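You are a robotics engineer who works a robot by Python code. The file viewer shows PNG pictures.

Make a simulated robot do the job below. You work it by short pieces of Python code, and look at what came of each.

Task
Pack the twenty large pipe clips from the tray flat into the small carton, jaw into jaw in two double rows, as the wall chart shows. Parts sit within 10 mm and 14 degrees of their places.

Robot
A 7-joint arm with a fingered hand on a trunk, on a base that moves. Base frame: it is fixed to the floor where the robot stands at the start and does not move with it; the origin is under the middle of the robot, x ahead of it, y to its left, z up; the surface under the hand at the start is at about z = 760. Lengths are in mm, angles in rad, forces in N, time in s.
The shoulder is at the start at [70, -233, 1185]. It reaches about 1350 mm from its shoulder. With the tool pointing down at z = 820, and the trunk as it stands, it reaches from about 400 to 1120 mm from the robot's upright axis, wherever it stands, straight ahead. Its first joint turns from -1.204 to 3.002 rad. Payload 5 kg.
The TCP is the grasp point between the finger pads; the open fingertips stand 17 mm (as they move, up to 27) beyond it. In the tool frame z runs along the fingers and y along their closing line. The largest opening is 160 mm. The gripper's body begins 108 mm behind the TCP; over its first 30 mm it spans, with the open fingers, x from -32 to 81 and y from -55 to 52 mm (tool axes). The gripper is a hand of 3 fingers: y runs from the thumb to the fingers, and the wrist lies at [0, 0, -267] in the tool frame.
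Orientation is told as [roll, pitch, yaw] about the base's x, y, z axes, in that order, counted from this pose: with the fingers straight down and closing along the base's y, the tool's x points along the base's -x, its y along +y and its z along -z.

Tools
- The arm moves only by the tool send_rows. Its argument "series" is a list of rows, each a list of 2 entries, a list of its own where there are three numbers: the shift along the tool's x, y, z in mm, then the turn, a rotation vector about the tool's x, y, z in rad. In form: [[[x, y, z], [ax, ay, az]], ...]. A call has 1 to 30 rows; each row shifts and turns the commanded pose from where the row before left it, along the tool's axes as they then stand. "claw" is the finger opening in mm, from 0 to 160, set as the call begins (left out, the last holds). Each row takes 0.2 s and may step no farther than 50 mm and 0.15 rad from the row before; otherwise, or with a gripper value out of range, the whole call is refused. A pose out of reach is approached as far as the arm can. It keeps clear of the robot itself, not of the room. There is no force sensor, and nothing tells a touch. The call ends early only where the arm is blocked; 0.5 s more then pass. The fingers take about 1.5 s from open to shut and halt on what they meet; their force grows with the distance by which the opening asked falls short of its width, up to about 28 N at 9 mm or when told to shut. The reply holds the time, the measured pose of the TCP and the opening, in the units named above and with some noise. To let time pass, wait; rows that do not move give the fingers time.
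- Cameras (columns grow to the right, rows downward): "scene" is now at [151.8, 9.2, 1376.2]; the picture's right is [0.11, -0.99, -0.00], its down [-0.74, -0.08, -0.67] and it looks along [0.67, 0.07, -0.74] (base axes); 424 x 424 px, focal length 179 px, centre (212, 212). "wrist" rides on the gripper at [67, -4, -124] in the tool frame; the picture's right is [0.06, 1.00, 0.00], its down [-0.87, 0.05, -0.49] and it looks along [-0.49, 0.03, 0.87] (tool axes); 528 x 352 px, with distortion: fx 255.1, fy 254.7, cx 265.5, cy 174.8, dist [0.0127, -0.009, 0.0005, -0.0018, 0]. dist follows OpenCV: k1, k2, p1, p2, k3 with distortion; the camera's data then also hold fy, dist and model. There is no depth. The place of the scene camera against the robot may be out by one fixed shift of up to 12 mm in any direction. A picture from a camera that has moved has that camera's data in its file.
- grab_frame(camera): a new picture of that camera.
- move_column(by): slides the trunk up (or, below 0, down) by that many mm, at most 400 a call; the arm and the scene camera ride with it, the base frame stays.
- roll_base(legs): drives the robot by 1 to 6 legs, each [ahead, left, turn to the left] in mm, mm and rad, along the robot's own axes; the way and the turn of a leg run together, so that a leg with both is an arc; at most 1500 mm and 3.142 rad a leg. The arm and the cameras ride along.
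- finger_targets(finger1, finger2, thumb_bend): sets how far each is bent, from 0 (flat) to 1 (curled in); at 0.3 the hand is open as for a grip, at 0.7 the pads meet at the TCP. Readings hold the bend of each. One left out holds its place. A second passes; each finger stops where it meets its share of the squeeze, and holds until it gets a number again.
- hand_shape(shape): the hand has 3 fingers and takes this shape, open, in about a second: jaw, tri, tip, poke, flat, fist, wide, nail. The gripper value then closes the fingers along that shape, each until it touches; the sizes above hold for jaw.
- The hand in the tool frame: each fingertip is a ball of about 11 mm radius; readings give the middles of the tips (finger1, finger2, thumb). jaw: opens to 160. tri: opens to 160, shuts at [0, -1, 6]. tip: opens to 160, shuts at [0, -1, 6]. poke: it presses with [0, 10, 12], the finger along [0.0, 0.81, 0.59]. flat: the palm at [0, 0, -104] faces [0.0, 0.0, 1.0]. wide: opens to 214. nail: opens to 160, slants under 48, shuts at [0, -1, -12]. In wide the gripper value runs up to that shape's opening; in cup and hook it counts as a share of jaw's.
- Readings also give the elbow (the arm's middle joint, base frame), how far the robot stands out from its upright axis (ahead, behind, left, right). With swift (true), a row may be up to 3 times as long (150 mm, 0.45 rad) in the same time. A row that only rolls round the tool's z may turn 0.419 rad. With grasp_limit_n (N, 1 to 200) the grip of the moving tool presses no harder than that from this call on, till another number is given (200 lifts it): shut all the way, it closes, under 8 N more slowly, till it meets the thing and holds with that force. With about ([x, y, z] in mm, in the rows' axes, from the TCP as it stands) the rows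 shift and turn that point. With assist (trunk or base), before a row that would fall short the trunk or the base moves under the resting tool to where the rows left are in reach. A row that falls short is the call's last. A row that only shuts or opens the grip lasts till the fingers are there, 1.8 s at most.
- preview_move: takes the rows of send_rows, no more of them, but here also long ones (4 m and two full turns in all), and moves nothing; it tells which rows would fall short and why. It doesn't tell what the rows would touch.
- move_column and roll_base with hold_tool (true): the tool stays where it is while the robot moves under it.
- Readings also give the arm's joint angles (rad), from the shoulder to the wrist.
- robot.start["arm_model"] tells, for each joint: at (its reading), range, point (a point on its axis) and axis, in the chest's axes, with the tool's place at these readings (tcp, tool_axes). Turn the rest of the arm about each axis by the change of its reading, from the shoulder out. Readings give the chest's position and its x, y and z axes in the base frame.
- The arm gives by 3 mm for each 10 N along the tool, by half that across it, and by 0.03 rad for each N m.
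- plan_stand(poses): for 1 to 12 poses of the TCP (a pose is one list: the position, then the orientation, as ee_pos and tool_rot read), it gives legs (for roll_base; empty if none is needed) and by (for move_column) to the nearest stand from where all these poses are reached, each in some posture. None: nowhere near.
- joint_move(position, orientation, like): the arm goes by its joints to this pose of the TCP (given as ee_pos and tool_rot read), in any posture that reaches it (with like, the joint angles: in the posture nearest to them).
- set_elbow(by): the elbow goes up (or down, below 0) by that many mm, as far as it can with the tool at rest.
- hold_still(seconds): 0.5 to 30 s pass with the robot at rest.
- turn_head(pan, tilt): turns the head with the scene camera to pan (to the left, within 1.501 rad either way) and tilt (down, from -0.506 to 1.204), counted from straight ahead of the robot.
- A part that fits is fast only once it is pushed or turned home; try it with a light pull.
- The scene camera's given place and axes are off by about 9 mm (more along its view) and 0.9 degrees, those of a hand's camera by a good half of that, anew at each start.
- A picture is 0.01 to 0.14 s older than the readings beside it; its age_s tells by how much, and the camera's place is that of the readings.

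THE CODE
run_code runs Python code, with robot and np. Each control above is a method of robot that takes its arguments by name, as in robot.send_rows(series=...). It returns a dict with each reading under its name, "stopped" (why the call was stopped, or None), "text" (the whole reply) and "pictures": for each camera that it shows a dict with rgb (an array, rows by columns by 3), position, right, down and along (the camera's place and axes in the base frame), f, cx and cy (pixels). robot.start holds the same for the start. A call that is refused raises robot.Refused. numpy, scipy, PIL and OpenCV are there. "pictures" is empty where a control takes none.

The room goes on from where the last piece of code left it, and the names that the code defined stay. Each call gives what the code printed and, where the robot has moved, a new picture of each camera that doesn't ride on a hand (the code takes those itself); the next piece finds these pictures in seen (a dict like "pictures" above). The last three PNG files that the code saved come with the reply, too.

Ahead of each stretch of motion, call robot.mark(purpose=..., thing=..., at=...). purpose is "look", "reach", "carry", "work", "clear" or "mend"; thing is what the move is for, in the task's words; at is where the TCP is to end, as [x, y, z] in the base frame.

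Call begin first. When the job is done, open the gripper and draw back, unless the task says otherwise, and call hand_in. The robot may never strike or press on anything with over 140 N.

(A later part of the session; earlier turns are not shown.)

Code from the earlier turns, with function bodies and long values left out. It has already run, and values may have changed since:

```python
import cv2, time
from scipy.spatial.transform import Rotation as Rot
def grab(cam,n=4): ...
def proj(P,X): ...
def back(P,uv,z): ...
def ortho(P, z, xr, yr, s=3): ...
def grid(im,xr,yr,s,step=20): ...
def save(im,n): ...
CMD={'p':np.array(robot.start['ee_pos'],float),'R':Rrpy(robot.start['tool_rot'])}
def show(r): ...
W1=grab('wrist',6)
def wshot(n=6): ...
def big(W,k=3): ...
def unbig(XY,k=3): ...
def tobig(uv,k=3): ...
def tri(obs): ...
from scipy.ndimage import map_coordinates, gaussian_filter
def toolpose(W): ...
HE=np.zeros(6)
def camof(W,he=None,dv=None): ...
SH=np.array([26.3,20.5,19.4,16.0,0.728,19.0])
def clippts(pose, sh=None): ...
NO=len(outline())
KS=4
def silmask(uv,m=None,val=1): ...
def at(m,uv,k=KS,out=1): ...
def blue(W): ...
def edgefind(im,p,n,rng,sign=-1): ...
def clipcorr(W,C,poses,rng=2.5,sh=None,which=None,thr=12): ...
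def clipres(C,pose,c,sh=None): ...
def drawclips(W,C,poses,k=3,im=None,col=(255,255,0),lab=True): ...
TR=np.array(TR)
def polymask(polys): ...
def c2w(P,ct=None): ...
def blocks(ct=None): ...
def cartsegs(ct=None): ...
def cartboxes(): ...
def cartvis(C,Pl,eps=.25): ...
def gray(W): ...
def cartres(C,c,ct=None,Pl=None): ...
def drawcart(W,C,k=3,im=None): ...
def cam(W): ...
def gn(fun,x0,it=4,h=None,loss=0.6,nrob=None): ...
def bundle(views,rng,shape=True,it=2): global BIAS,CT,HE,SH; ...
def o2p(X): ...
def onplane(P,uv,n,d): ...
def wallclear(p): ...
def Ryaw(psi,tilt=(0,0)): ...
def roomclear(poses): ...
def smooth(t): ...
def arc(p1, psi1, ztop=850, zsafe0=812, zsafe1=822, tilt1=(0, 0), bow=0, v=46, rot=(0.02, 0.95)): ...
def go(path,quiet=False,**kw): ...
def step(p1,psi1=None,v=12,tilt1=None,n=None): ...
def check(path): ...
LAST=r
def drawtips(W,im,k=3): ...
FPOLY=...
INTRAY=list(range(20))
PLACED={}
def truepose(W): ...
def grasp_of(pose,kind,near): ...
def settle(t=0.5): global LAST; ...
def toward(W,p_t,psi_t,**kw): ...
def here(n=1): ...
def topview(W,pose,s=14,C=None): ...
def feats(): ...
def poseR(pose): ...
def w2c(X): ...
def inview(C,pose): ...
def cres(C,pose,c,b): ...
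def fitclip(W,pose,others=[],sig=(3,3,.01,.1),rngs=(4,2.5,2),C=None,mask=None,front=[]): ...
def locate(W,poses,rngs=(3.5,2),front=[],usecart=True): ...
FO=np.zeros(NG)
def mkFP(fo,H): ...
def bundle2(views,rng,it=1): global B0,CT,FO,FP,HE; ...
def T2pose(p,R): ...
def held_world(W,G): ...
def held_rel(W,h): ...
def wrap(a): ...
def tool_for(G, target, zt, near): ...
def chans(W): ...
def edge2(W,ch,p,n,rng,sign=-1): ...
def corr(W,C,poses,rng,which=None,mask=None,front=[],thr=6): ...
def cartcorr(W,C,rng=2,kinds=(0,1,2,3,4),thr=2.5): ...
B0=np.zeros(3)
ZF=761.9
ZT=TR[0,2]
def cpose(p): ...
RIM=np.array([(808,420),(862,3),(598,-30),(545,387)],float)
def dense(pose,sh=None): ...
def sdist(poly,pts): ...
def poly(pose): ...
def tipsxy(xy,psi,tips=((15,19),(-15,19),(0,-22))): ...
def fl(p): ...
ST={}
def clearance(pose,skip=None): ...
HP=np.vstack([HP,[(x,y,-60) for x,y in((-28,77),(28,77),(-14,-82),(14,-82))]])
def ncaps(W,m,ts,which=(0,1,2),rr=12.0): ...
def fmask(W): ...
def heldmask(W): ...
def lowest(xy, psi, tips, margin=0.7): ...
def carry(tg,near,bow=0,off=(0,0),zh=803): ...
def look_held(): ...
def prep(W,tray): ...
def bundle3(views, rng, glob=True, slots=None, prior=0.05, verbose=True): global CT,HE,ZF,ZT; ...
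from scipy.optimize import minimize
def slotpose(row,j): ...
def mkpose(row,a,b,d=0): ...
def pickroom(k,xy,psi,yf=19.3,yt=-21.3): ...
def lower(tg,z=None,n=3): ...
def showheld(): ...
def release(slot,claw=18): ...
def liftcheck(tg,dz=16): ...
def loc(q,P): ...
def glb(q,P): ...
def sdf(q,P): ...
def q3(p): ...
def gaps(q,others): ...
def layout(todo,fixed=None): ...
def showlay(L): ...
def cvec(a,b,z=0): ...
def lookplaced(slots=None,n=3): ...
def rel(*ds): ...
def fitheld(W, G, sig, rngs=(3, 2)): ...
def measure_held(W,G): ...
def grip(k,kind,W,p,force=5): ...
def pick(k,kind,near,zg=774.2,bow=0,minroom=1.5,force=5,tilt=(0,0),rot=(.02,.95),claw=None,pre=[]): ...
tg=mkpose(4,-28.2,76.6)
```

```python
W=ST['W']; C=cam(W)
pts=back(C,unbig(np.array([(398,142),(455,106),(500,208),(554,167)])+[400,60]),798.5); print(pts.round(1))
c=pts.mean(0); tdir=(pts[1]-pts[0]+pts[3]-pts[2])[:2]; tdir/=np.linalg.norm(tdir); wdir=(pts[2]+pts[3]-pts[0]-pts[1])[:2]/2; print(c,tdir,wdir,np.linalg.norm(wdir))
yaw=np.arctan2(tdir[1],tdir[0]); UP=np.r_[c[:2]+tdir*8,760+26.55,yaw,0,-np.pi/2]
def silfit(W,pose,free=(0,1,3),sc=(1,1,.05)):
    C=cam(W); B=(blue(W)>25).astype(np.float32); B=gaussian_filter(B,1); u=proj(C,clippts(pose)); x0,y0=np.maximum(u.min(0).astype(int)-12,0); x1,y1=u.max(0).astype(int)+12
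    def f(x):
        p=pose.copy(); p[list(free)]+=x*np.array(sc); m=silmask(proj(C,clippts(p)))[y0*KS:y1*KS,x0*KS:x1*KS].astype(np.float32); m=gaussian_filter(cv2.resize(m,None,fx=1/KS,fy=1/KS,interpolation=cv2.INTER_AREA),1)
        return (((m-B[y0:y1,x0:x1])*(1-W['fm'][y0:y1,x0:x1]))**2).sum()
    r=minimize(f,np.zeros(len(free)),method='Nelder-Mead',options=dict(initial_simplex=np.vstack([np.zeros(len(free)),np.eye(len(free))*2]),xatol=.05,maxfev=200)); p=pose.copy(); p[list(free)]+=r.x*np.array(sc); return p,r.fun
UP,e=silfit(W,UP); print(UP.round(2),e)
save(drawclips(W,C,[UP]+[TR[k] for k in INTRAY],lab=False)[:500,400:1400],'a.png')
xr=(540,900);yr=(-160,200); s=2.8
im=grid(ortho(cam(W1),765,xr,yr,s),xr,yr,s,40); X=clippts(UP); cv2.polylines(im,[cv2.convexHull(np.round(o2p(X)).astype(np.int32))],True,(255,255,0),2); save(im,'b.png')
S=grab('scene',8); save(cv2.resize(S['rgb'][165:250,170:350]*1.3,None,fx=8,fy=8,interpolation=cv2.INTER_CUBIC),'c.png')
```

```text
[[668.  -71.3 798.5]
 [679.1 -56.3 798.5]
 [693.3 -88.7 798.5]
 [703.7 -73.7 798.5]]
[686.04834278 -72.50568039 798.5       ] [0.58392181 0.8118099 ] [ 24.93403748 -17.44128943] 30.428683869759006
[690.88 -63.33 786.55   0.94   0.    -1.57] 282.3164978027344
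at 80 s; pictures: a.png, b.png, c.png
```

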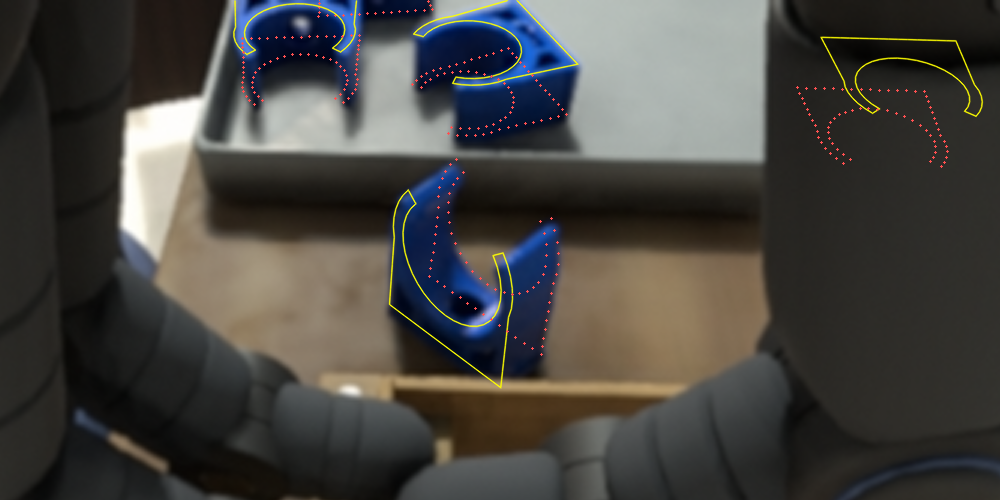

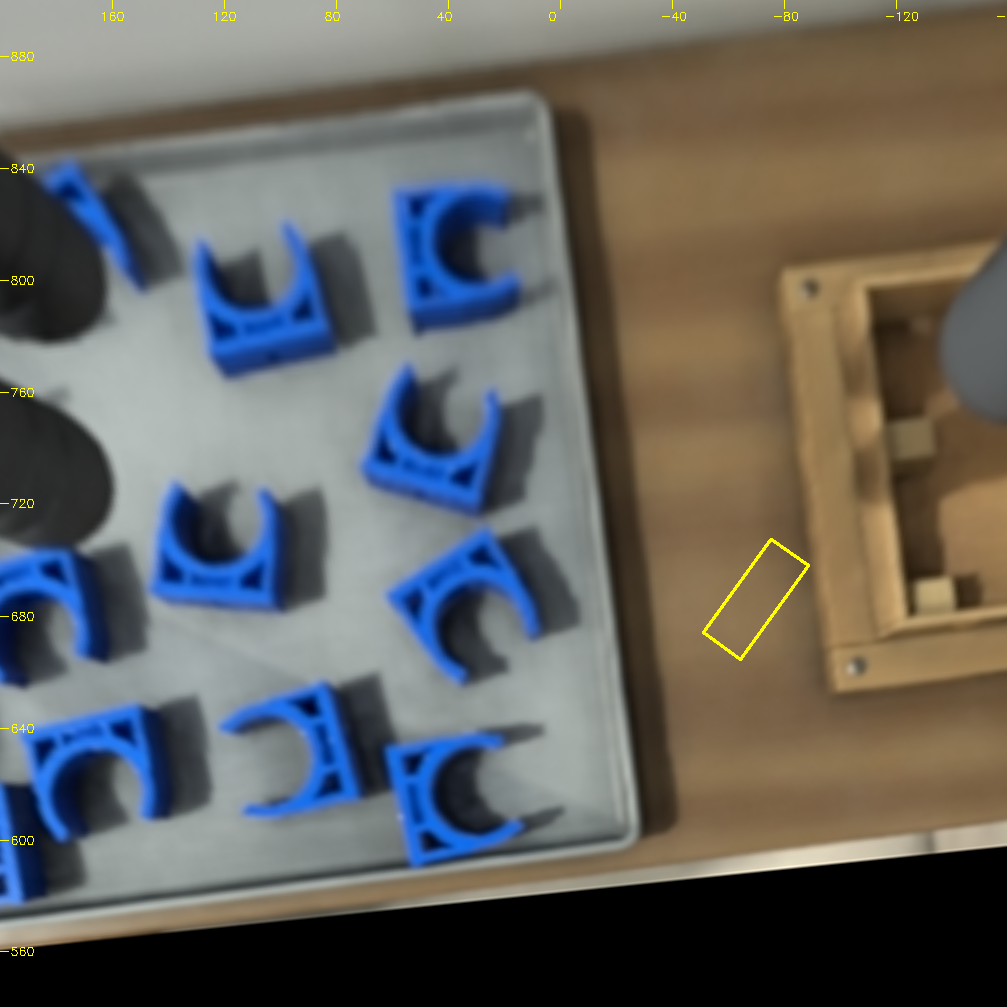

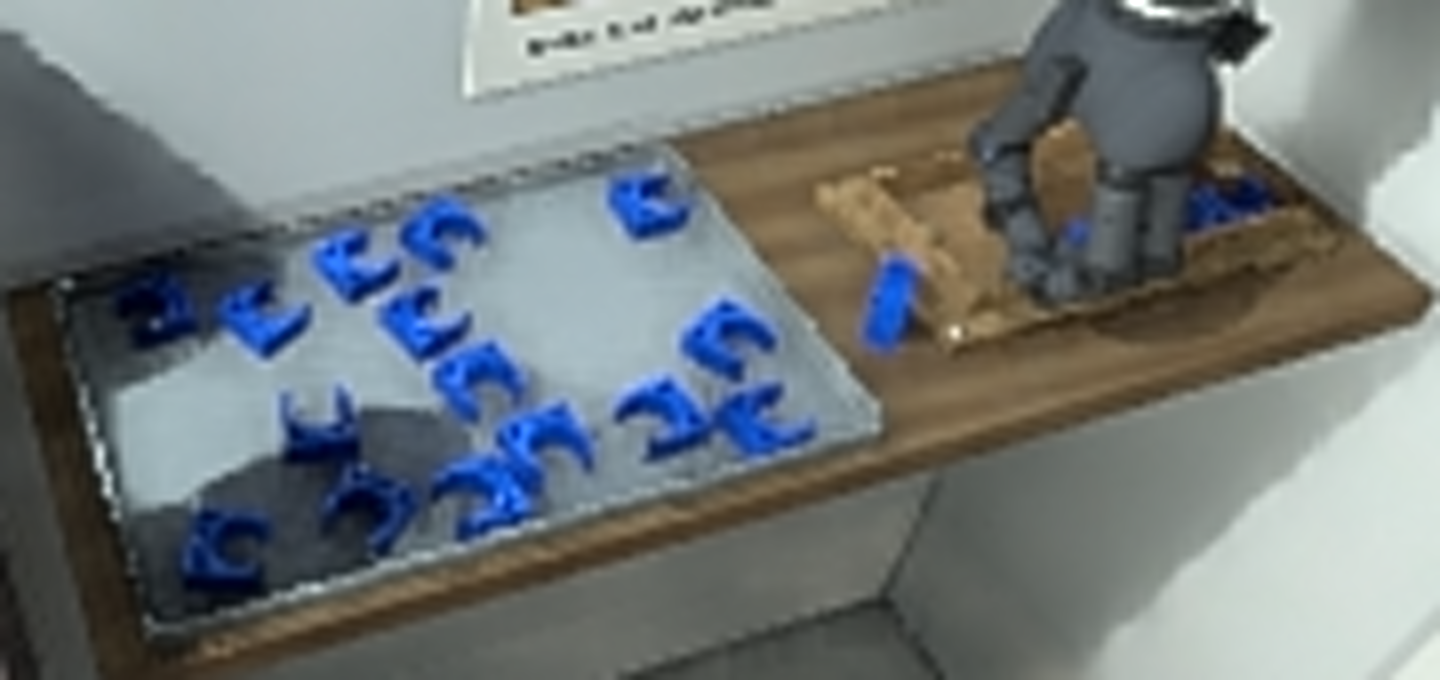

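```python
HP=HP[:-4]
def fmask(W):
    m=polymask(FPOLY); C=camof(W,HE); p,R=toolpose(W)
    for f,sg in zip(W['r']['fingertips'],(1,1,-1)):
        for t in np.linspace(0,1,6):
            c=p+R@(np.array(f)+t*np.array([0,sg*(9 if sg>0 else 4),-24])); dep=(c-C['position'])@C['along']; q=proj(C,c)
            cv2.circle(m,(int(round(q[0])),int(round(q[1]))),int(round(12.3*255/dep)),1,-1)
    return m
def heldmask(W):
    return polymask([[(0,0),(560,0),(560,280),(660,375),(670,690),(490,670),(0,80)],[(1150,0),(1150,350),(1040,415),(930,420),(898,455),(898,600),(940,630),(1060,625),(1230,550),(1460,440),(1584,0)]])
def pushplan(UP):
    d=np.array([np.cos(UP[3]),np.sin(UP[3])]); l=np.array([-d[1],d[0]]); f=UP[:2]-d*(16.5+11+3)+l*1.5
    return f+d*56,UP[3]+np.pi/2,d
xy,psi,d=pushplan(UP); print(xy,np.degrees(psi))
robot.mark(purpose='mend',thing='pipe clip standing on its back on the bench',at=fl(np.r_[xy,805.5]))
go(step(CMD['p']+[0,0,42],n=3),quiet=True); r=robot.hand_shape(shape='jaw')
path=arc(np.r_[xy,829],psi,ztop=832,zsafe0=830,zsafe1=829); assert check(path); go(path,claw=90); show(settle())
W=wshot(4); W['dv']=np.zeros(6); W['fm']=W1['fm']|polymask([[(0,300),(620,380),(620,700),(0,700)],[(1584,300),(1020,420),(1020,680),(1584,680)]]); W['tray']=list(INTRAY); W['placed']=list(PLACED)
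print(locate(W,[TR[j] for j in INTRAY]+list(PLACED.values()),front=[UP]),W['dv'].round(1))
save(drawtips(W,drawclips(W,cam(W),[UP]+[TR[k] for k in INTRAY],im=drawcart(W,cam(W)),lab=False)),'a.png')
```

```text
[704.6141044  -41.79065701] 144.10981013066979
rows 7 every row is in reach clear front/side/cab [1.02e+02 1.96e+02 1.00e+09]
{'stopped': None, 'time': 83.4, 'ee_pos': [704.3, -40.4, 828.7], 'tool_rot': [-0.002, 0.0, 2.517], 'finger_gap': 92.0, 'bend': [0.48, 0.48, 0.47], 'fingertips': [[14.7, 54.9, 7.5], [-14.7, 55.0, 7.5], [-0.2, -58.2, 5.3]], 'joint angles': [1.965, 0.576, -2.182, 1.728, -1.138, 0.26, -1.709]}
   err [-0.3  1.4 -0.3] [ 0.002 -0.001  0.002] elbow clear 145 chest z 1184.6
{'stopped': None, 'time': 83.9, 'ee_pos': [704.3, -40.4, 829.1], 'tool_rot': [-0.004, 0.0, 2.517], 'finger_gap': 90.0, 'bend': [0.48, 0.48, 0.48], 'fingertips': [[14.7, 54.9, 7.5], [-14.7, 55.0, 7.5], [-0.5, -55.3, 5.1]], 'joint angles': [1.965, 0.576, -2.18, 1.728, -1.138, 0.26, -1.709]}
(756, 0.21) [ 1.3 -0.7 -0.2  0.5  1.3  1.3]
at 84 s; pictures: scene, a.png
```

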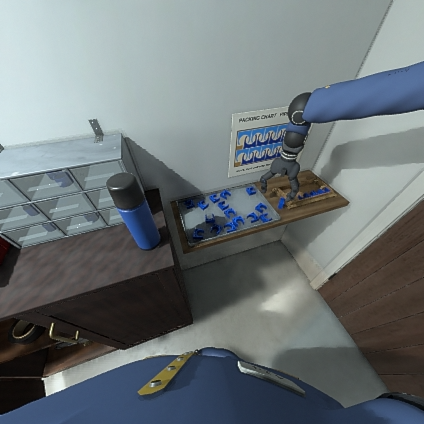

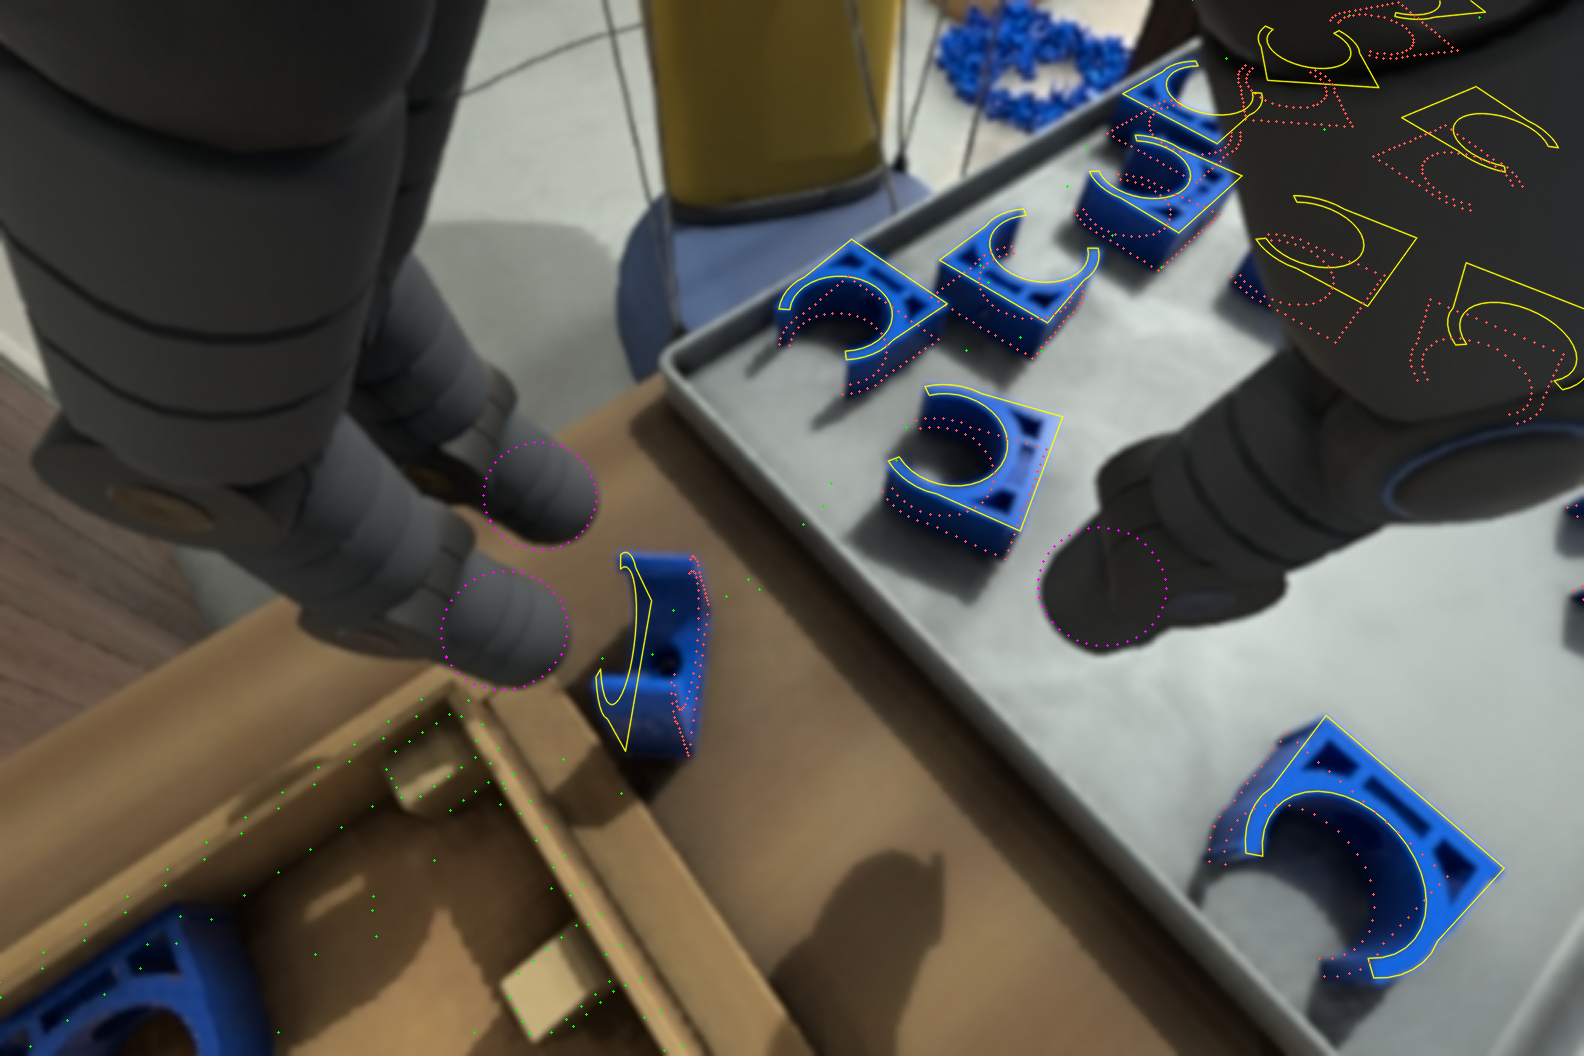

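```python
ZF+=SH[5]-17; ZT+=SH[5]-17; SH[5]=17; FP=mkFP(FO,17); TR[:,2]=ZT; B0[2]=0.0
for p in PLACED.values(): p[2]=ZF
UP,e=silfit(W,UP); print(UP.round(2)); d=np.array([np.cos(UP[3]),np.sin(UP[3])]); l=np.array([-d[1],d[0]]); xy=UP[:2]-d*(17+11+3)+l*1.5+d*55; psi=UP[3]+np.pi/2
p,R=truepose(W); e=np.r_[xy,806.3]-p; p0=CMD['p']+e; R1=Ryaw(psi)
path=[(CMD['p']+e*[1,1,k],R1,psi,CMD['tilt']) for k in(.45,.8,1)]+[(p0+np.r_[d*s,z],R1,psi,CMD['tilt']) for s,z in((3,0),(8,1),(14,2),(20,2.5),(26,2.5))]
go(path); settle()
W2=wshot(4); W2['dv']=np.zeros(6); W2['fm']=W['fm']; W2['tray']=list(INTRAY); W2['placed']=list(PLACED)
print(locate(W2,[TR[j] for j in INTRAY]+list(PLACED.values())),W2['dv'].round(1))
save(drawclips(W2,cam(W2),[TR[k] for k in INTRAY],lab=False),'a.png')
```

```text
[690.81 -62.08 786.55   0.97   0.    -1.57]
{'stopped': None, 'time': 86.0, 'ee_pos': [718.2, -19.1, 808.6], 'tool_rot': [-0.003, -0.004, 2.543], 'finger_gap': 90.5, 'bend': [0.48, 0.48, 0.48], 'fingertips': [[14.7, 54.9, 7.5], [-14.7, 55.0, 7.5], [0.0, -56.7, 4.7]], 'joint angles': [1.929, 0.538, -2.169, 1.703, -1.126, 0.248, -1.714]}
   err [ 1.3  1.6 -0.3] [0.005 0.002 0.003] elbow clear 156 chest z 1184.6
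(748, 0.22) [-0.2 -0.6  1.5  0.6  1.1  0.5]
at 87 s; pictures: scene, a.png
```

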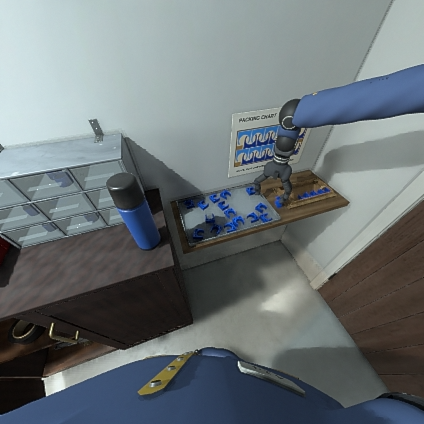

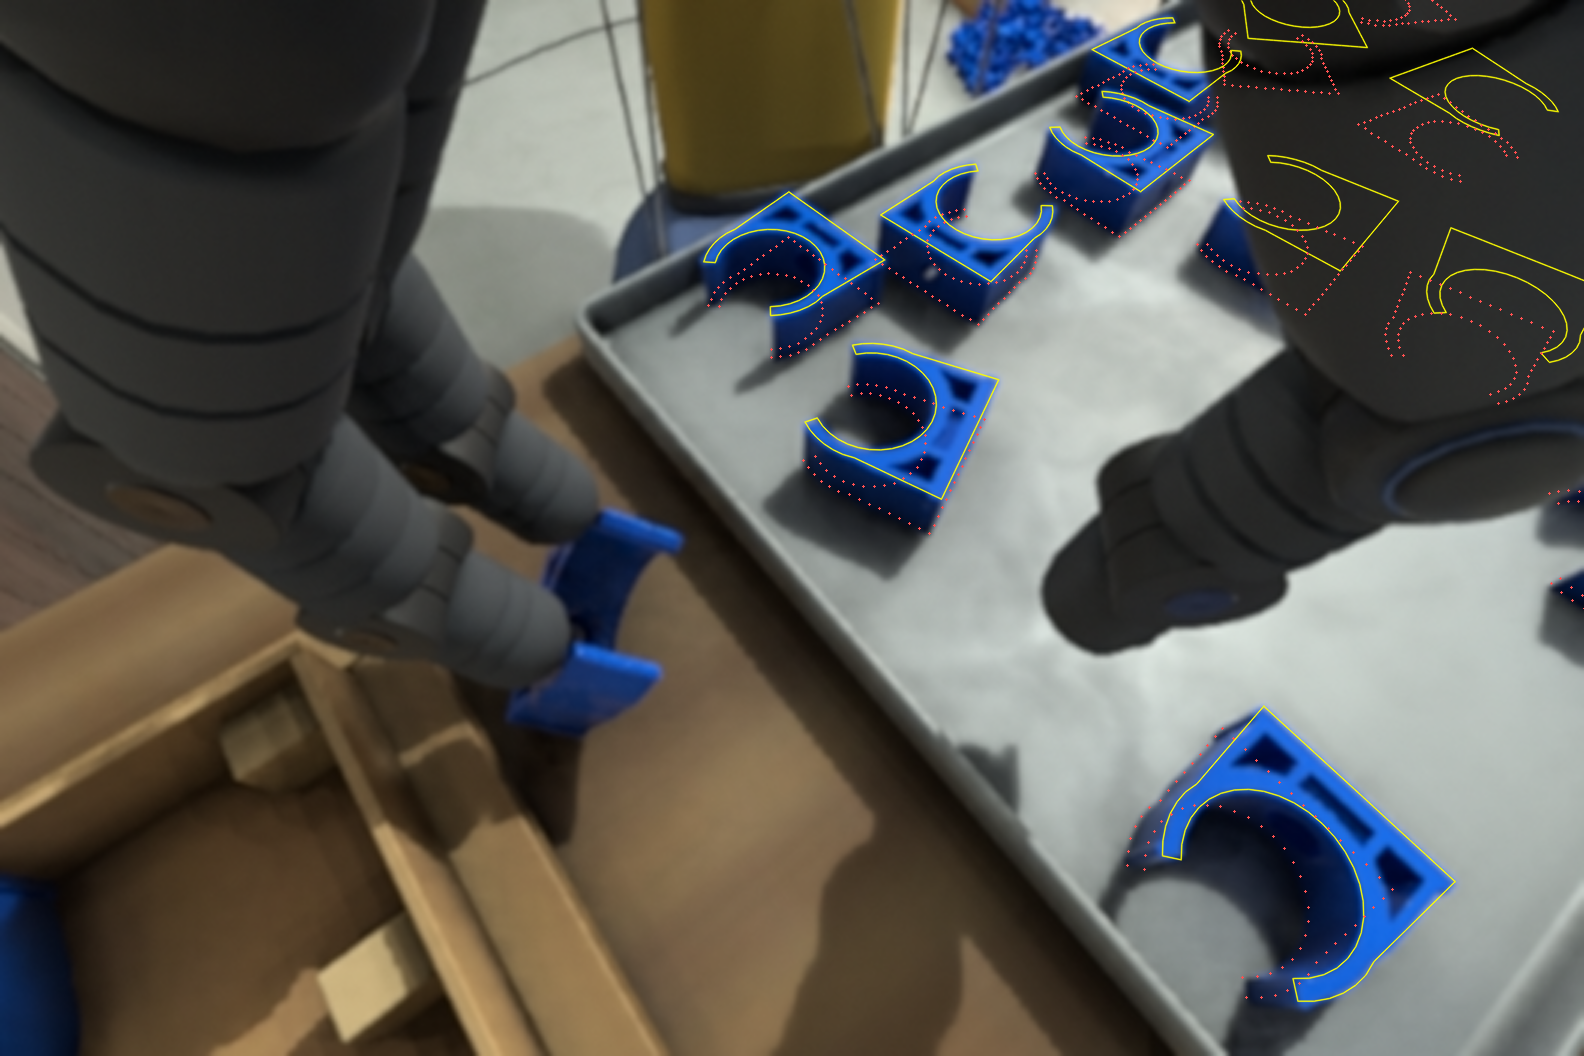

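```python
go([(CMD['p']+np.r_[d*s,-.5],CMD['R'],CMD['psi'],CMD['tilt']) for s in(3,6,9)],quiet=True); settle()
W3_=wshot(4); W3_['dv']=np.zeros(6); W3_['fm']=W['fm']; W3_['tray']=list(INTRAY); W3_['placed']=list(PLACED)
print(locate(W3_,[TR[j] for j in INTRAY]+list(PLACED.values())),W3_['dv'].round(1))
save(drawclips(W3_,cam(W3_),[TR[k] for k in INTRAY],lab=False),'a.png')
```

```text
(756, 0.22) [ 1.7 -1.4 -0.7  0.8  0.7  0.1]
at 88 s; pictures: scene, a.png
```

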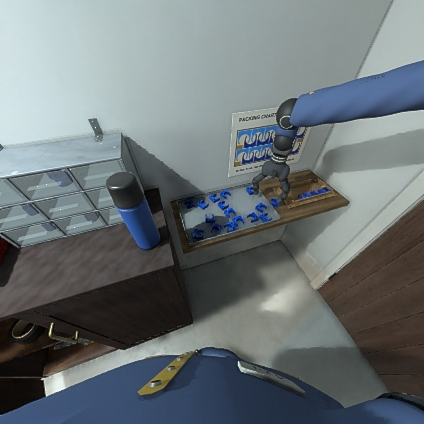

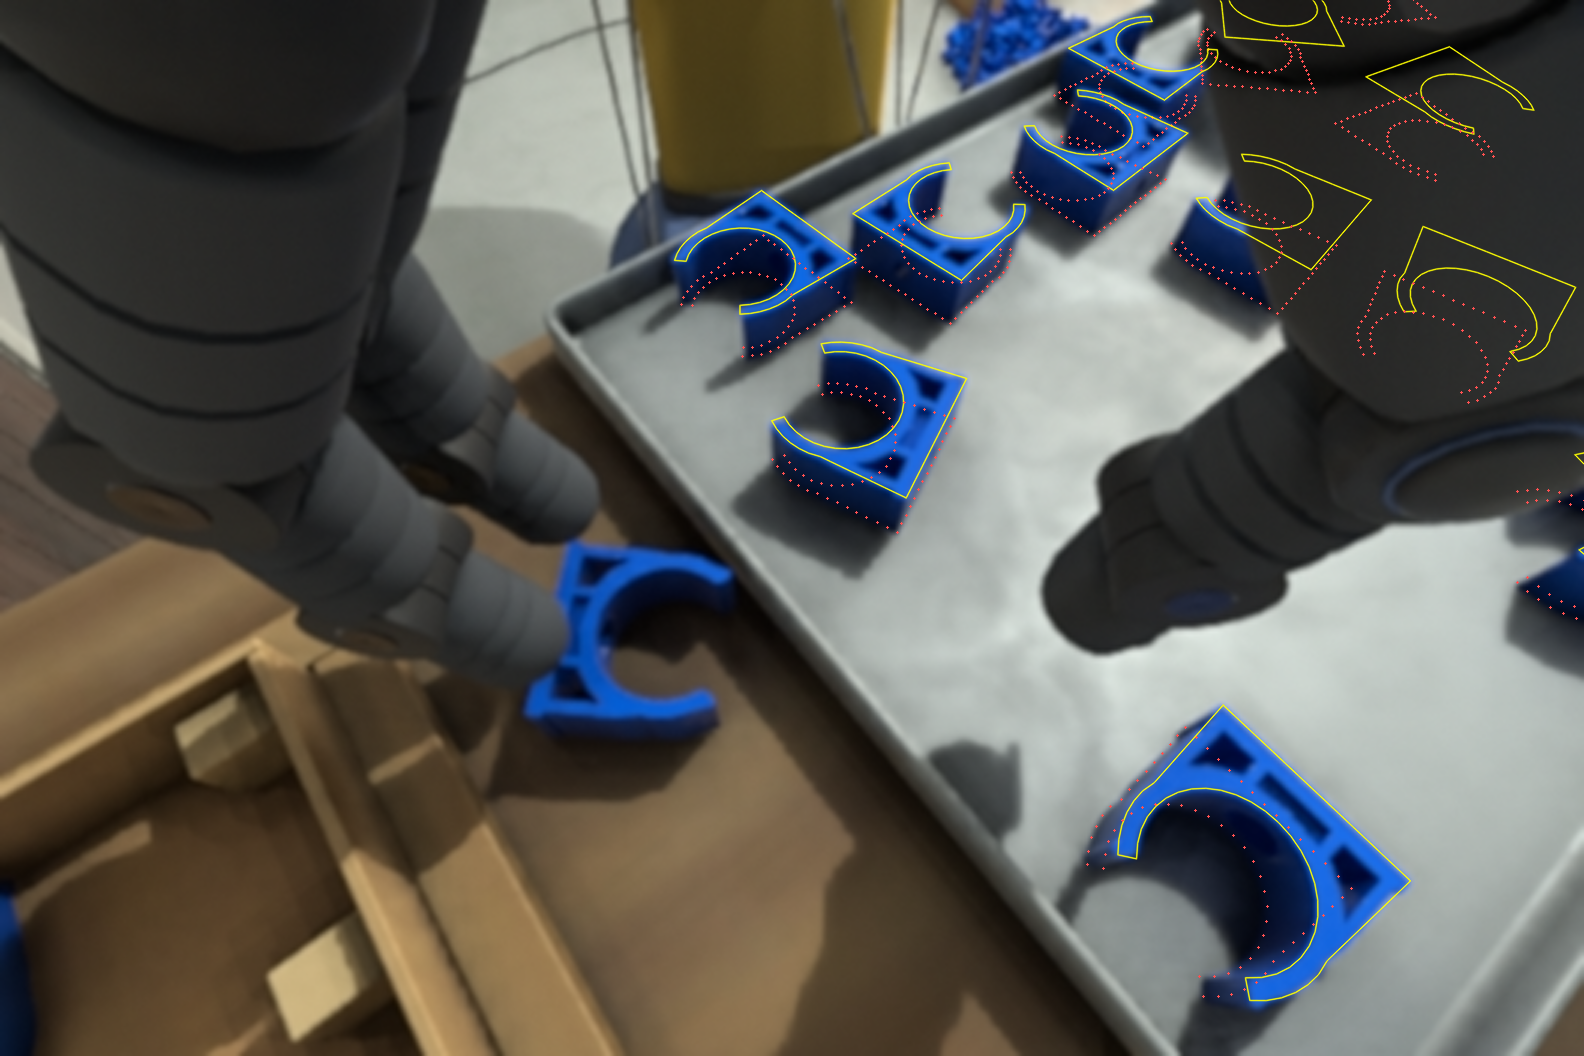

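```python
W=W3_; W['fm']=polymask([[(0,0),(490,0),(420,260),(600,470),(595,530),(575,630),(530,690),(300,630),(0,470)],[(1200,0),(1285,350),(1100,470),(1040,590),(1090,660),(1584,500),(1584,0)]])
c=back(cam(W),unbig([(572,543),(528,713)]),776.7); t=(c[1]-c[0])[:2]; t/=np.linalg.norm(t); ax=np.array([-t[1],t[0]]); p0=np.r_[c.mean(0)[:2]+ax*26.5,759.7,np.arctan2(ax[1],ax[0])]
p,n,med,sd=fitclip(W,p0,sig=(3,3,.01,.1),rngs=(5,3,2)); print(p.round(2),n,med); p6,n,med,sd=fitclip(W,np.r_[p,0,0],sig=(3,3,2,.1,.1,.1)); print(p6.round(3),med)
TR[6]=p; C=cam(W)
fr=back(C,unbig([(412,662),(612,1050)]),768.5); print('frame edge',fr.round(1),w2c(fr).round(1)); te=back(C,unbig([(548,330),(1150,1050)]),774); print('tray edge',te.round(1),w2c(te).round(1))
for kd in(0,-1,1):
    xy,psi=grasp_of(p,kd,2.4); print(kd,np.degrees(psi).round(),w2c(np.c_[tipsxy(xy,psi),np.zeros(3)])[:,:2].round(1).tolist())
save(drawclips(W,C,[p],lab=False)[400:900,300:1000],'a.png')
```

```text
[707.82 -38.78 759.7    0.97] 101 0.21
[706.988 -38.863 758.092   0.968   0.005   0.011] 0.18
frame edge [[682.  -91.7 768.5]
 [772.5 -82.1 768.5]] [[-45.1 142.4 768.5]
 [ 45.8 140.4 768.5]]
tray edge [[607.2 -27.6 774. ]
 [819.5  -0.  774. ]] [[-111.1  215.5  774. ]
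 [ 102.9  215.8  774. ]]
0 145.0 [[-29.5, 150.6], [-51.8, 170.7], [-13.2, 191.1]]
-1 113.0 [[-47.3, 166.4], [-55.4, 195.3], [-11.8, 191.9]]
1 178.0 [[-4.7, 149.6], [-34.3, 154.6], [-12.6, 192.6]]
at 88 s; pictures: a.png
```

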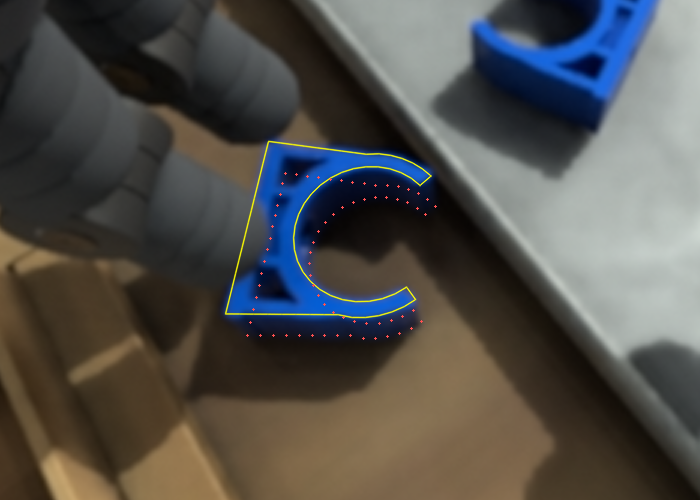

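```python
def lowest(xy,psi,tips,margin=.5):
    z=ZF+ST['G'][0][2]+.3; R=Ryaw(psi)[:2,:2]; top=ZF+SH[5]; near=[poly(q) for q in PLACED.values() if np.linalg.norm(q[:2]-xy)<75]
    for t in list(tips)+[(15,18.8,6.6),(-15,18.8,6.4),(0,-21.5,5.1)]:
        sg=np.sign(t[1]); c=xy+R@np.array(t[:2]); L=w2c(np.r_[c,0]); rr=11 if sg>0 else 11.5
        for d,tp in [(np.hypot(max(b[0]-L[0],L[0]-b[1],0),max(b[2]-L[1],L[1]-b[3],0)),b[5]) for b in cartboxes()]+[(max(sdist(q,[c])[0],0),top) for q in near]:
            if d<rr: z=max(z,tp+np.sqrt(rr*rr-d*d)+t[2]+margin)
        dn=15.3 if sg>0 else 14.3
        for dx in (-9,-4.5,0,4.5,9):
            for dy in ((-3.5,0,3.5,7) if sg>0 else (-1,2,5,9)):
                c=xy+R@[t[0]+dx,t[1]+sg*dy]; L=w2c(np.r_[c,0])
                for b in cartboxes():
                    if max(b[0]-L[0],L[0]-b[1],b[2]-L[1],L[1]-b[3])<1: z=max(z,b[5]+dn+t[2]+margin)
                if z<top+dn+t[2]+margin and any(sdist(q,[c])[0]<1 for q in near): z=top+dn+t[2]+margin
    return z
ST['sig']=(1.,1.,.3,.06,.01,.01)
def grip(k,kind,W,p,force=6):
    G0=held_rel(W,p); r=go(here(),quiet=True,claw=0,grasp_limit_n=force); print(' gap',r['finger_gap'],r['fingertips'],'before',G0[0].round(2))
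    W2=prep(wshot(3),INTRAY); W2['dv']=W['dv']+np.r_[np.array(W['r']['ee_pos'])-r['ee_pos'],0,0,0]
    G,n,med=fitheld(W2,(G0[0]+[0,0,-.9],G0[1]),(1.5,1.5,.25,.08,.008,.008),(6,4,3,2)); print(' shut',G[0].round(2),np.degrees(np.arctan2(G[1][0,0],-G[1][1,0])).round(1),n,med)
    ST.update(G=G,G0=G,k=k,kind=kind,Wg=W2)
    if k in INTRAY: INTRAY.remove(k)
    assert 4<r['finger_gap']<11 and n>40 and med<.5
def pickroom(k,xy,psi):
    T=tipsxy(xy,psi); d=[(sdist(poly(TR[j]),T).min()-11,j) for j in INTRAY if j!=k]+([((-sdist(RIM,T)).min()-5-11,'rim')] if xy[1]>-10 else [])
    m=min(d,key=lambda a:a[0]); return round(float(m[0]),1),m[1],round(float(sdist(poly(TR[k]),T).min()-11),1)
def pick(k,kind,near,dz=4.6,bow=0,minroom=1.0,force=6,tilt=(0,0),rot=(.02,.95),claw=None,turn=0,zs0=818,wait=False):
    def gp(p,near): 
        xy,psi=grasp_of(p+[0,0,0,np.radians(turn)],kind,near); return xy,psi
    zg=TR[k][2]+SH[5]+dz; xy,psi=gp(TR[k],np.radians(near)); room=pickroom(k,xy,psi); print('clip',k,'psi',round(np.degrees(psi)),'room',room)
    path=arc(np.r_[xy,max(zg+23,807)],psi,ztop=838 if zs0>812 else 0,zsafe0=zs0,zsafe1=min(814,zs0),bow=bow,tilt1=tilt,rot=rot)
    assert room[0]>minroom and check(path)
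    robot.mark(purpose='reach',thing='pipe clip in the tray' if xy[1]>-10 else 'pipe clip on the bench',at=fl(np.r_[xy,zg])); go(path,quiet=True,**({'claw':claw} if claw else {}))
    if wait: settle(1.0)
    W=prep(wshot(3),INTRAY); oth=[TR[j] for j in INTRAY if j!=k]
    q=locate(W,[TR[j] for j in INTRAY]+list(PLACED.values())); p,n,med,sd=fitclip(W,TR[k],oth); print(' hover',q,W['dv'].round(1),'clip moved',(p-TR[k]).round(2),n,med,'elbow',int(wallclear(LAST['elbow'])-90),LAST['fingertips'])
    ST['Wh']=W; assert n>30 and med<.5 and LAST['fingertips'][0][1]>17 and LAST['fingertips'][2][1]<-19; TR[k]=p
    xy,psi=gp(p,psi); go(toward(W,np.r_[xy,zg],psi,n=3),quiet=True)
    W=prep(wshot(3),INTRAY); q=locate(W,[TR[j] for j in INTRAY]+list(PLACED.values())); off=truepose(W)[0]-np.r_[xy,zg]; p,n,med,sd=fitclip(W,TR[k],oth,mask=heldmask(W)); print(' down',q,off.round(2),(p-TR[k]).round(2)); ST['Wd']=W; ST['pd']=p
    assert abs(off[2])<1.3 and np.linalg.norm(off[:2])<2.5
    return grip(k,kind,W,p,force)
def look_held():
    W=prep(wshot(4),INTRAY); assert LAST['finger_gap']>3,'clip lost'
    q=locate(W,list(PLACED.values()),front=[held_world(W,ST['G'])]); G,h=measure_held(W,ST['G0']); ST.update(G=G,W=W,h=h)
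    print(' view',q,W['dv'].round(1),'held at',cpose(h).round(2),'z',h[2].round(1),'tool-cmd',(truepose(W)[0]-CMD['p']).round(1),'gap',LAST['finger_gap'],'elbow',int(wallclear(LAST['elbow'])-90)); return W
def carry(tg,near,bow=0,off=(0,0),zh=814,rot=(.02,.95),tilt1=None):
    G=ST['G']; pt,psi=tool_for(G,tg,zh,np.radians(near)); zl=lowest(pt[:2],psi,LAST['fingertips']); pt[2]=max(zh,zl+9)
    path=arc(pt+cvec(*off),psi,ztop=836,zsafe0=810,zsafe1=820,bow=bow,rot=rot,tilt1=CMD['tilt'] if tilt1 is None else tilt1); assert check(path)
    robot.mark(purpose='carry',thing='pipe clip to the small carton',at=fl(np.r_[pt[:2],zl])); go(path,quiet=True)
    return look_held()
TR[6,2]=758.8; TR[6]=fitclip(W3_,TR[6])[0]
pick(6,0,140,turn=-5,claw=18.5,zs0=808,wait=True)
W=ST['Wg']; save(drawtips(W,drawclips(W,cam(W),[held_world(W,ST['G'])],lab=False))[250:900,450:1300],'a.png')
```

```text
clip 6 psi 140 room (45.1, 10, 2.6)
rows 3 every row is in reach clear front/side/cab [ 97. 302. 416.]
 hover (448, 0.28) [ 1.4 -0.9  0.2  0.5  0.4  1.9] clip moved [ 0.12 -0.04 -0.    0.  ] 91 0.16 elbow 136 [[14.6, 20.5, 5.6], [-14.5, 19.8, 5.8], [-0.1, -20.8, 3.0]]
 down (357, 0.29) [-0.7   0.67 -0.28] [ 0.05  0.03 -0.   -0.  ]
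 gap 9.3 [[15.2, 13.0, 5.8], [-14.7, 14.8, 6.3], [0.7, -16.5, 4.1]] before [  1.06 -22.61  21.28]
 shut [  0.95 -22.55  20.5 ] -4.2 89 0.27
at 92 s; pictures: scene, a.png
```

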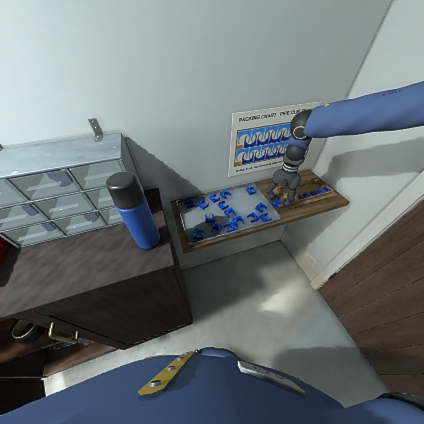

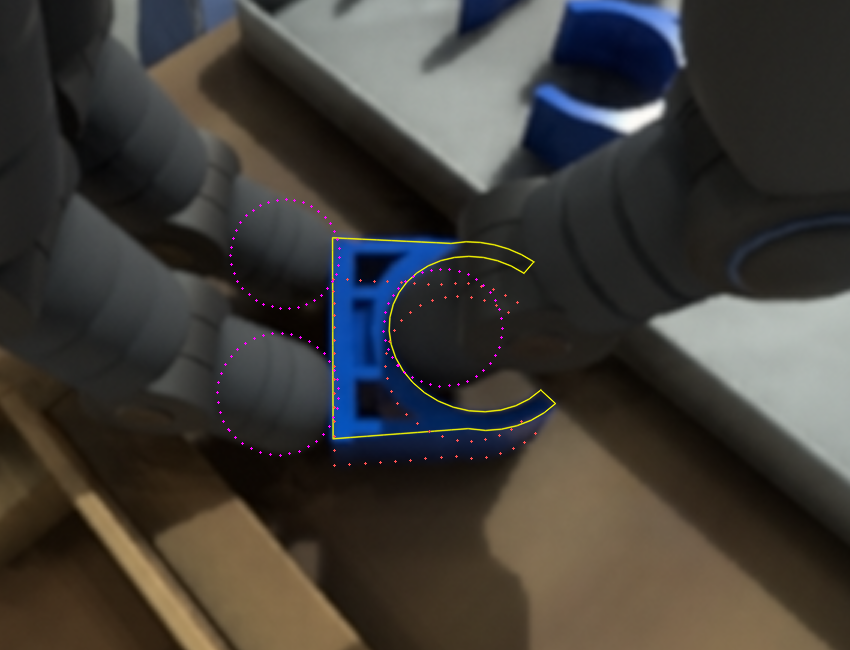

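```python
tg=mkpose(4,-28.4,77.1); print(clearance(tg))
carry(tg,95,off=(.8,0)); lower(tg,n=2); showheld()
```

```text
{'wall': 0.8, 'block': 2.2, (4, 3): 1.9}
rows 8 every row is in reach clear front/side/cab [120. 187. 440.]
held [  1.02 -22.37  20.85] yaw -1.88 n 85 0.28 | free [  0.6 -22.9  21.6] [-0.01 -0.06] 0.18
 view (174, 0.23) [ 0.8  1.1 -0.6  0.1 -0.1  0.2] held at [-26.63  78.54  -2.23] z 794.2 tool-cmd [0.8 1.6 1. ] gap 7.3 elbow 99
held [  0.64 -22.59  20.79] yaw -2.18 n 85 0.37 | free [  0.2 -23.5  21. ] [ 0.001 -0.086] 0.19
 view (177, 0.25) [ 1.2  0.8  1.  -0.1 -0.4  0.2] held at [-28.22  77.57   0.15] z 783.4 tool-cmd [0.6 1.8 1.4] gap 9.3 elbow 98
 target [-28.4  77.1   0. ] tool z 804.2 of 803.7 {'wall': 0.9, 'block': 1.8, (4, 3): 2.3}
at 95 s; pictures: scene, a.png
```

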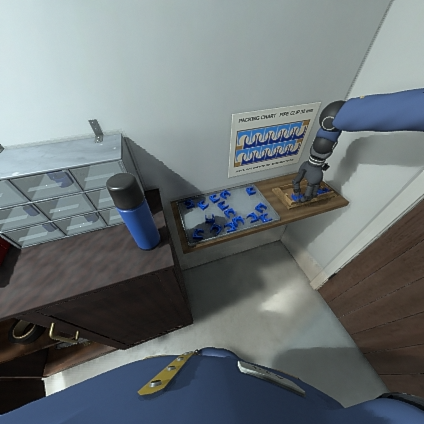

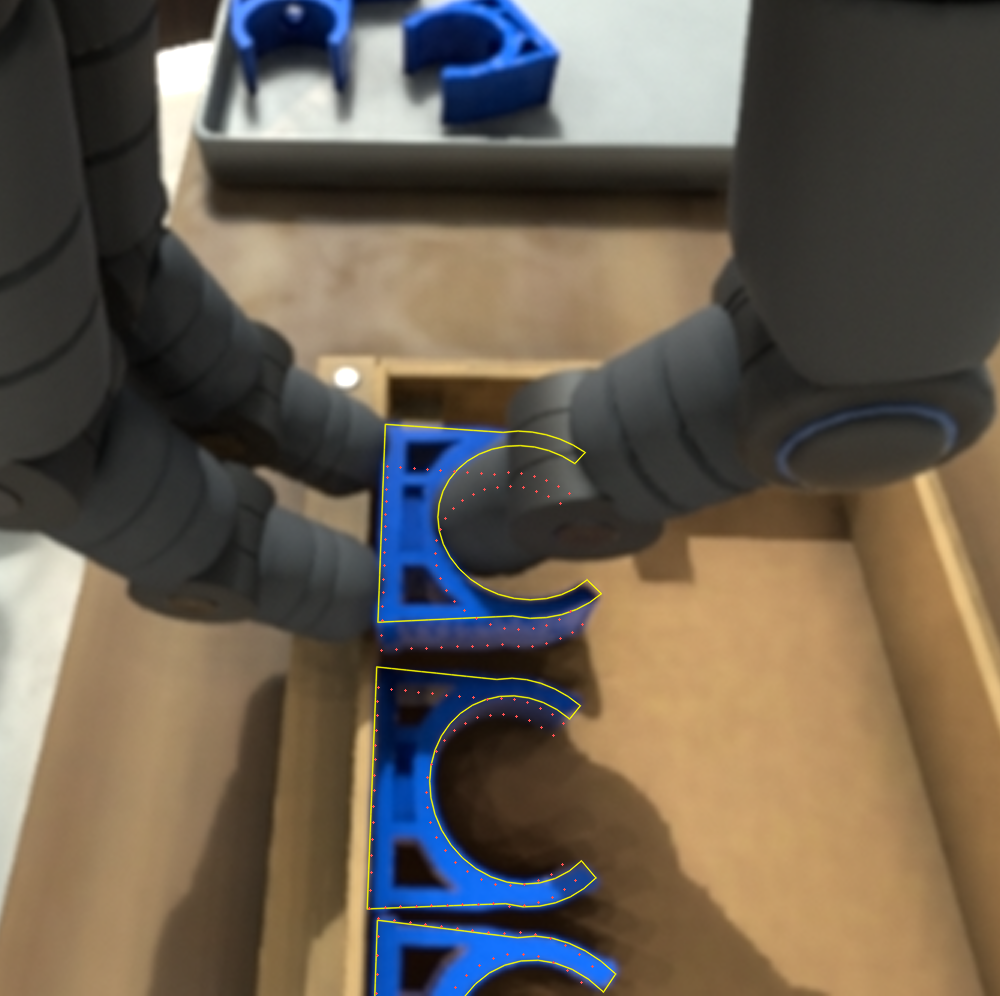

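```python
def drawclips(W,C,poses,k=3,im=None,col=(255,255,0),lab=True):
    im=np.clip(big(W,k),0,255).astype(np.uint8).copy() if im is None else im
    for j,p in enumerate(poses):
        u=inview(C,p)
        if u is None or np.ptp(u,axis=0).max()>220: continue
        u=tobig(u,k); cv2.polylines(im,[np.round(u[NO:]*16).astype(np.int32)],True,col,1,cv2.LINE_AA,4)
    return im
print(LAST['fingertips']); release((4,4),claw=18.5)
```

```text
[[14.4, 13.8, 5.5], [-14.5, 14.7, 6.4], [-0.2, -15.7, 3.8]]
landed (4, 4) [-27.08  80.68   3.28] 62 0.29 shift [1.14 3.11 3.13] tool moved [ 0.2  0.1 -0.6] free dz,tilt 1.7 [0.078 0.009] {'wall': 0.9, 'block': 0.2, (4, 3): 4.2}
   nb (4, 3) [-0.  -0.   0.1] 99 0.29
at 97 s; pictures: scene, a.png
```

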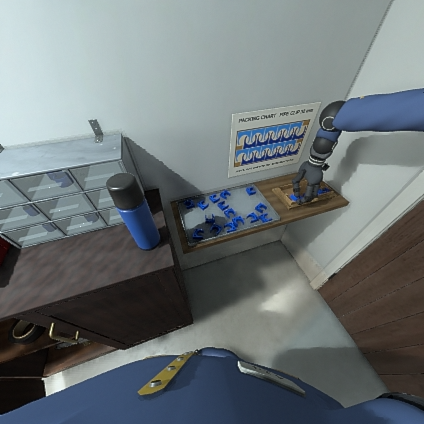

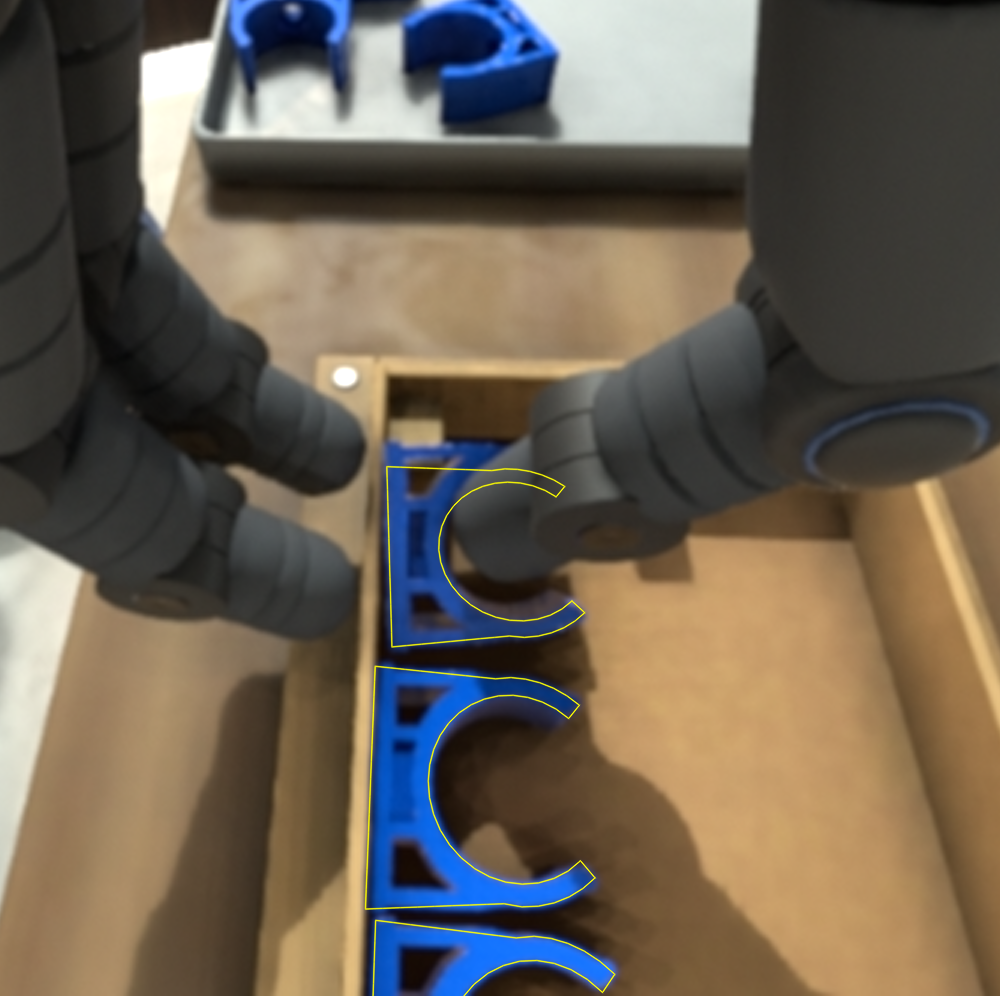

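```python
W=ST['Wr']; oth=[v for t,v in PLACED.items() if t!=(4,4)]; best=None
for roll in (.2,.3,.4,.5):
    for db in (-2,0,2):
        p0=np.r_[mkpose(4,-27.5,80+db,2)+[0,0,20.7*np.sin(roll),0],roll,0]
        p,n,med,sd=fitclip(W,p0,oth,sig=(3,3,3,.1,.15,.1),rngs=(4,3,2,2)); sc=n*(1-med)
        if best is None or sc>best[0]: best=(sc,p,n,med)
_,p,n,med=best; print(cpose(p).round(2),p[2].round(1),p[4:].round(3),n,med); X=w2c(clippts(p)); print('back corners bottom/top',X[[7,NO-7,NO+7,2*NO-7]].round(1)); print('tips',X[[21,NO-21]].round(1)); print('ring',X[[16,NO-16,NO+16,2*NO-16]].round(1)); TILTED=p
im=np.clip(big(W,6)*1.5,0,255).astype(np.uint8); save(np.hstack([im[780:1560,1420:2120],drawclips(W,cam(W),[p]+oth,k=6,im=im.copy())[780:1560,1420:2120]]),'a.png')
```

```text
[-28.14  85.19   3.69] 770.6 [0.367 0.027] 71 0.18
back corners bottom/top [[-55.8 102.6 778.7]
 [-53.5  64.1 763.8]
 [-54.9  96.6 794.6]
 [-52.6  58.  779.7]]
tips [[-16.2  99.7 775.5]
 [-14.6  72.5 765. ]]
ring [[-29.2 103.3 777.5]
 [-27.1  67.1 763.6]
 [-28.4  97.2 793.4]
 [-26.2  61.1 779.5]]
at 97 s; pictures: a.png
```

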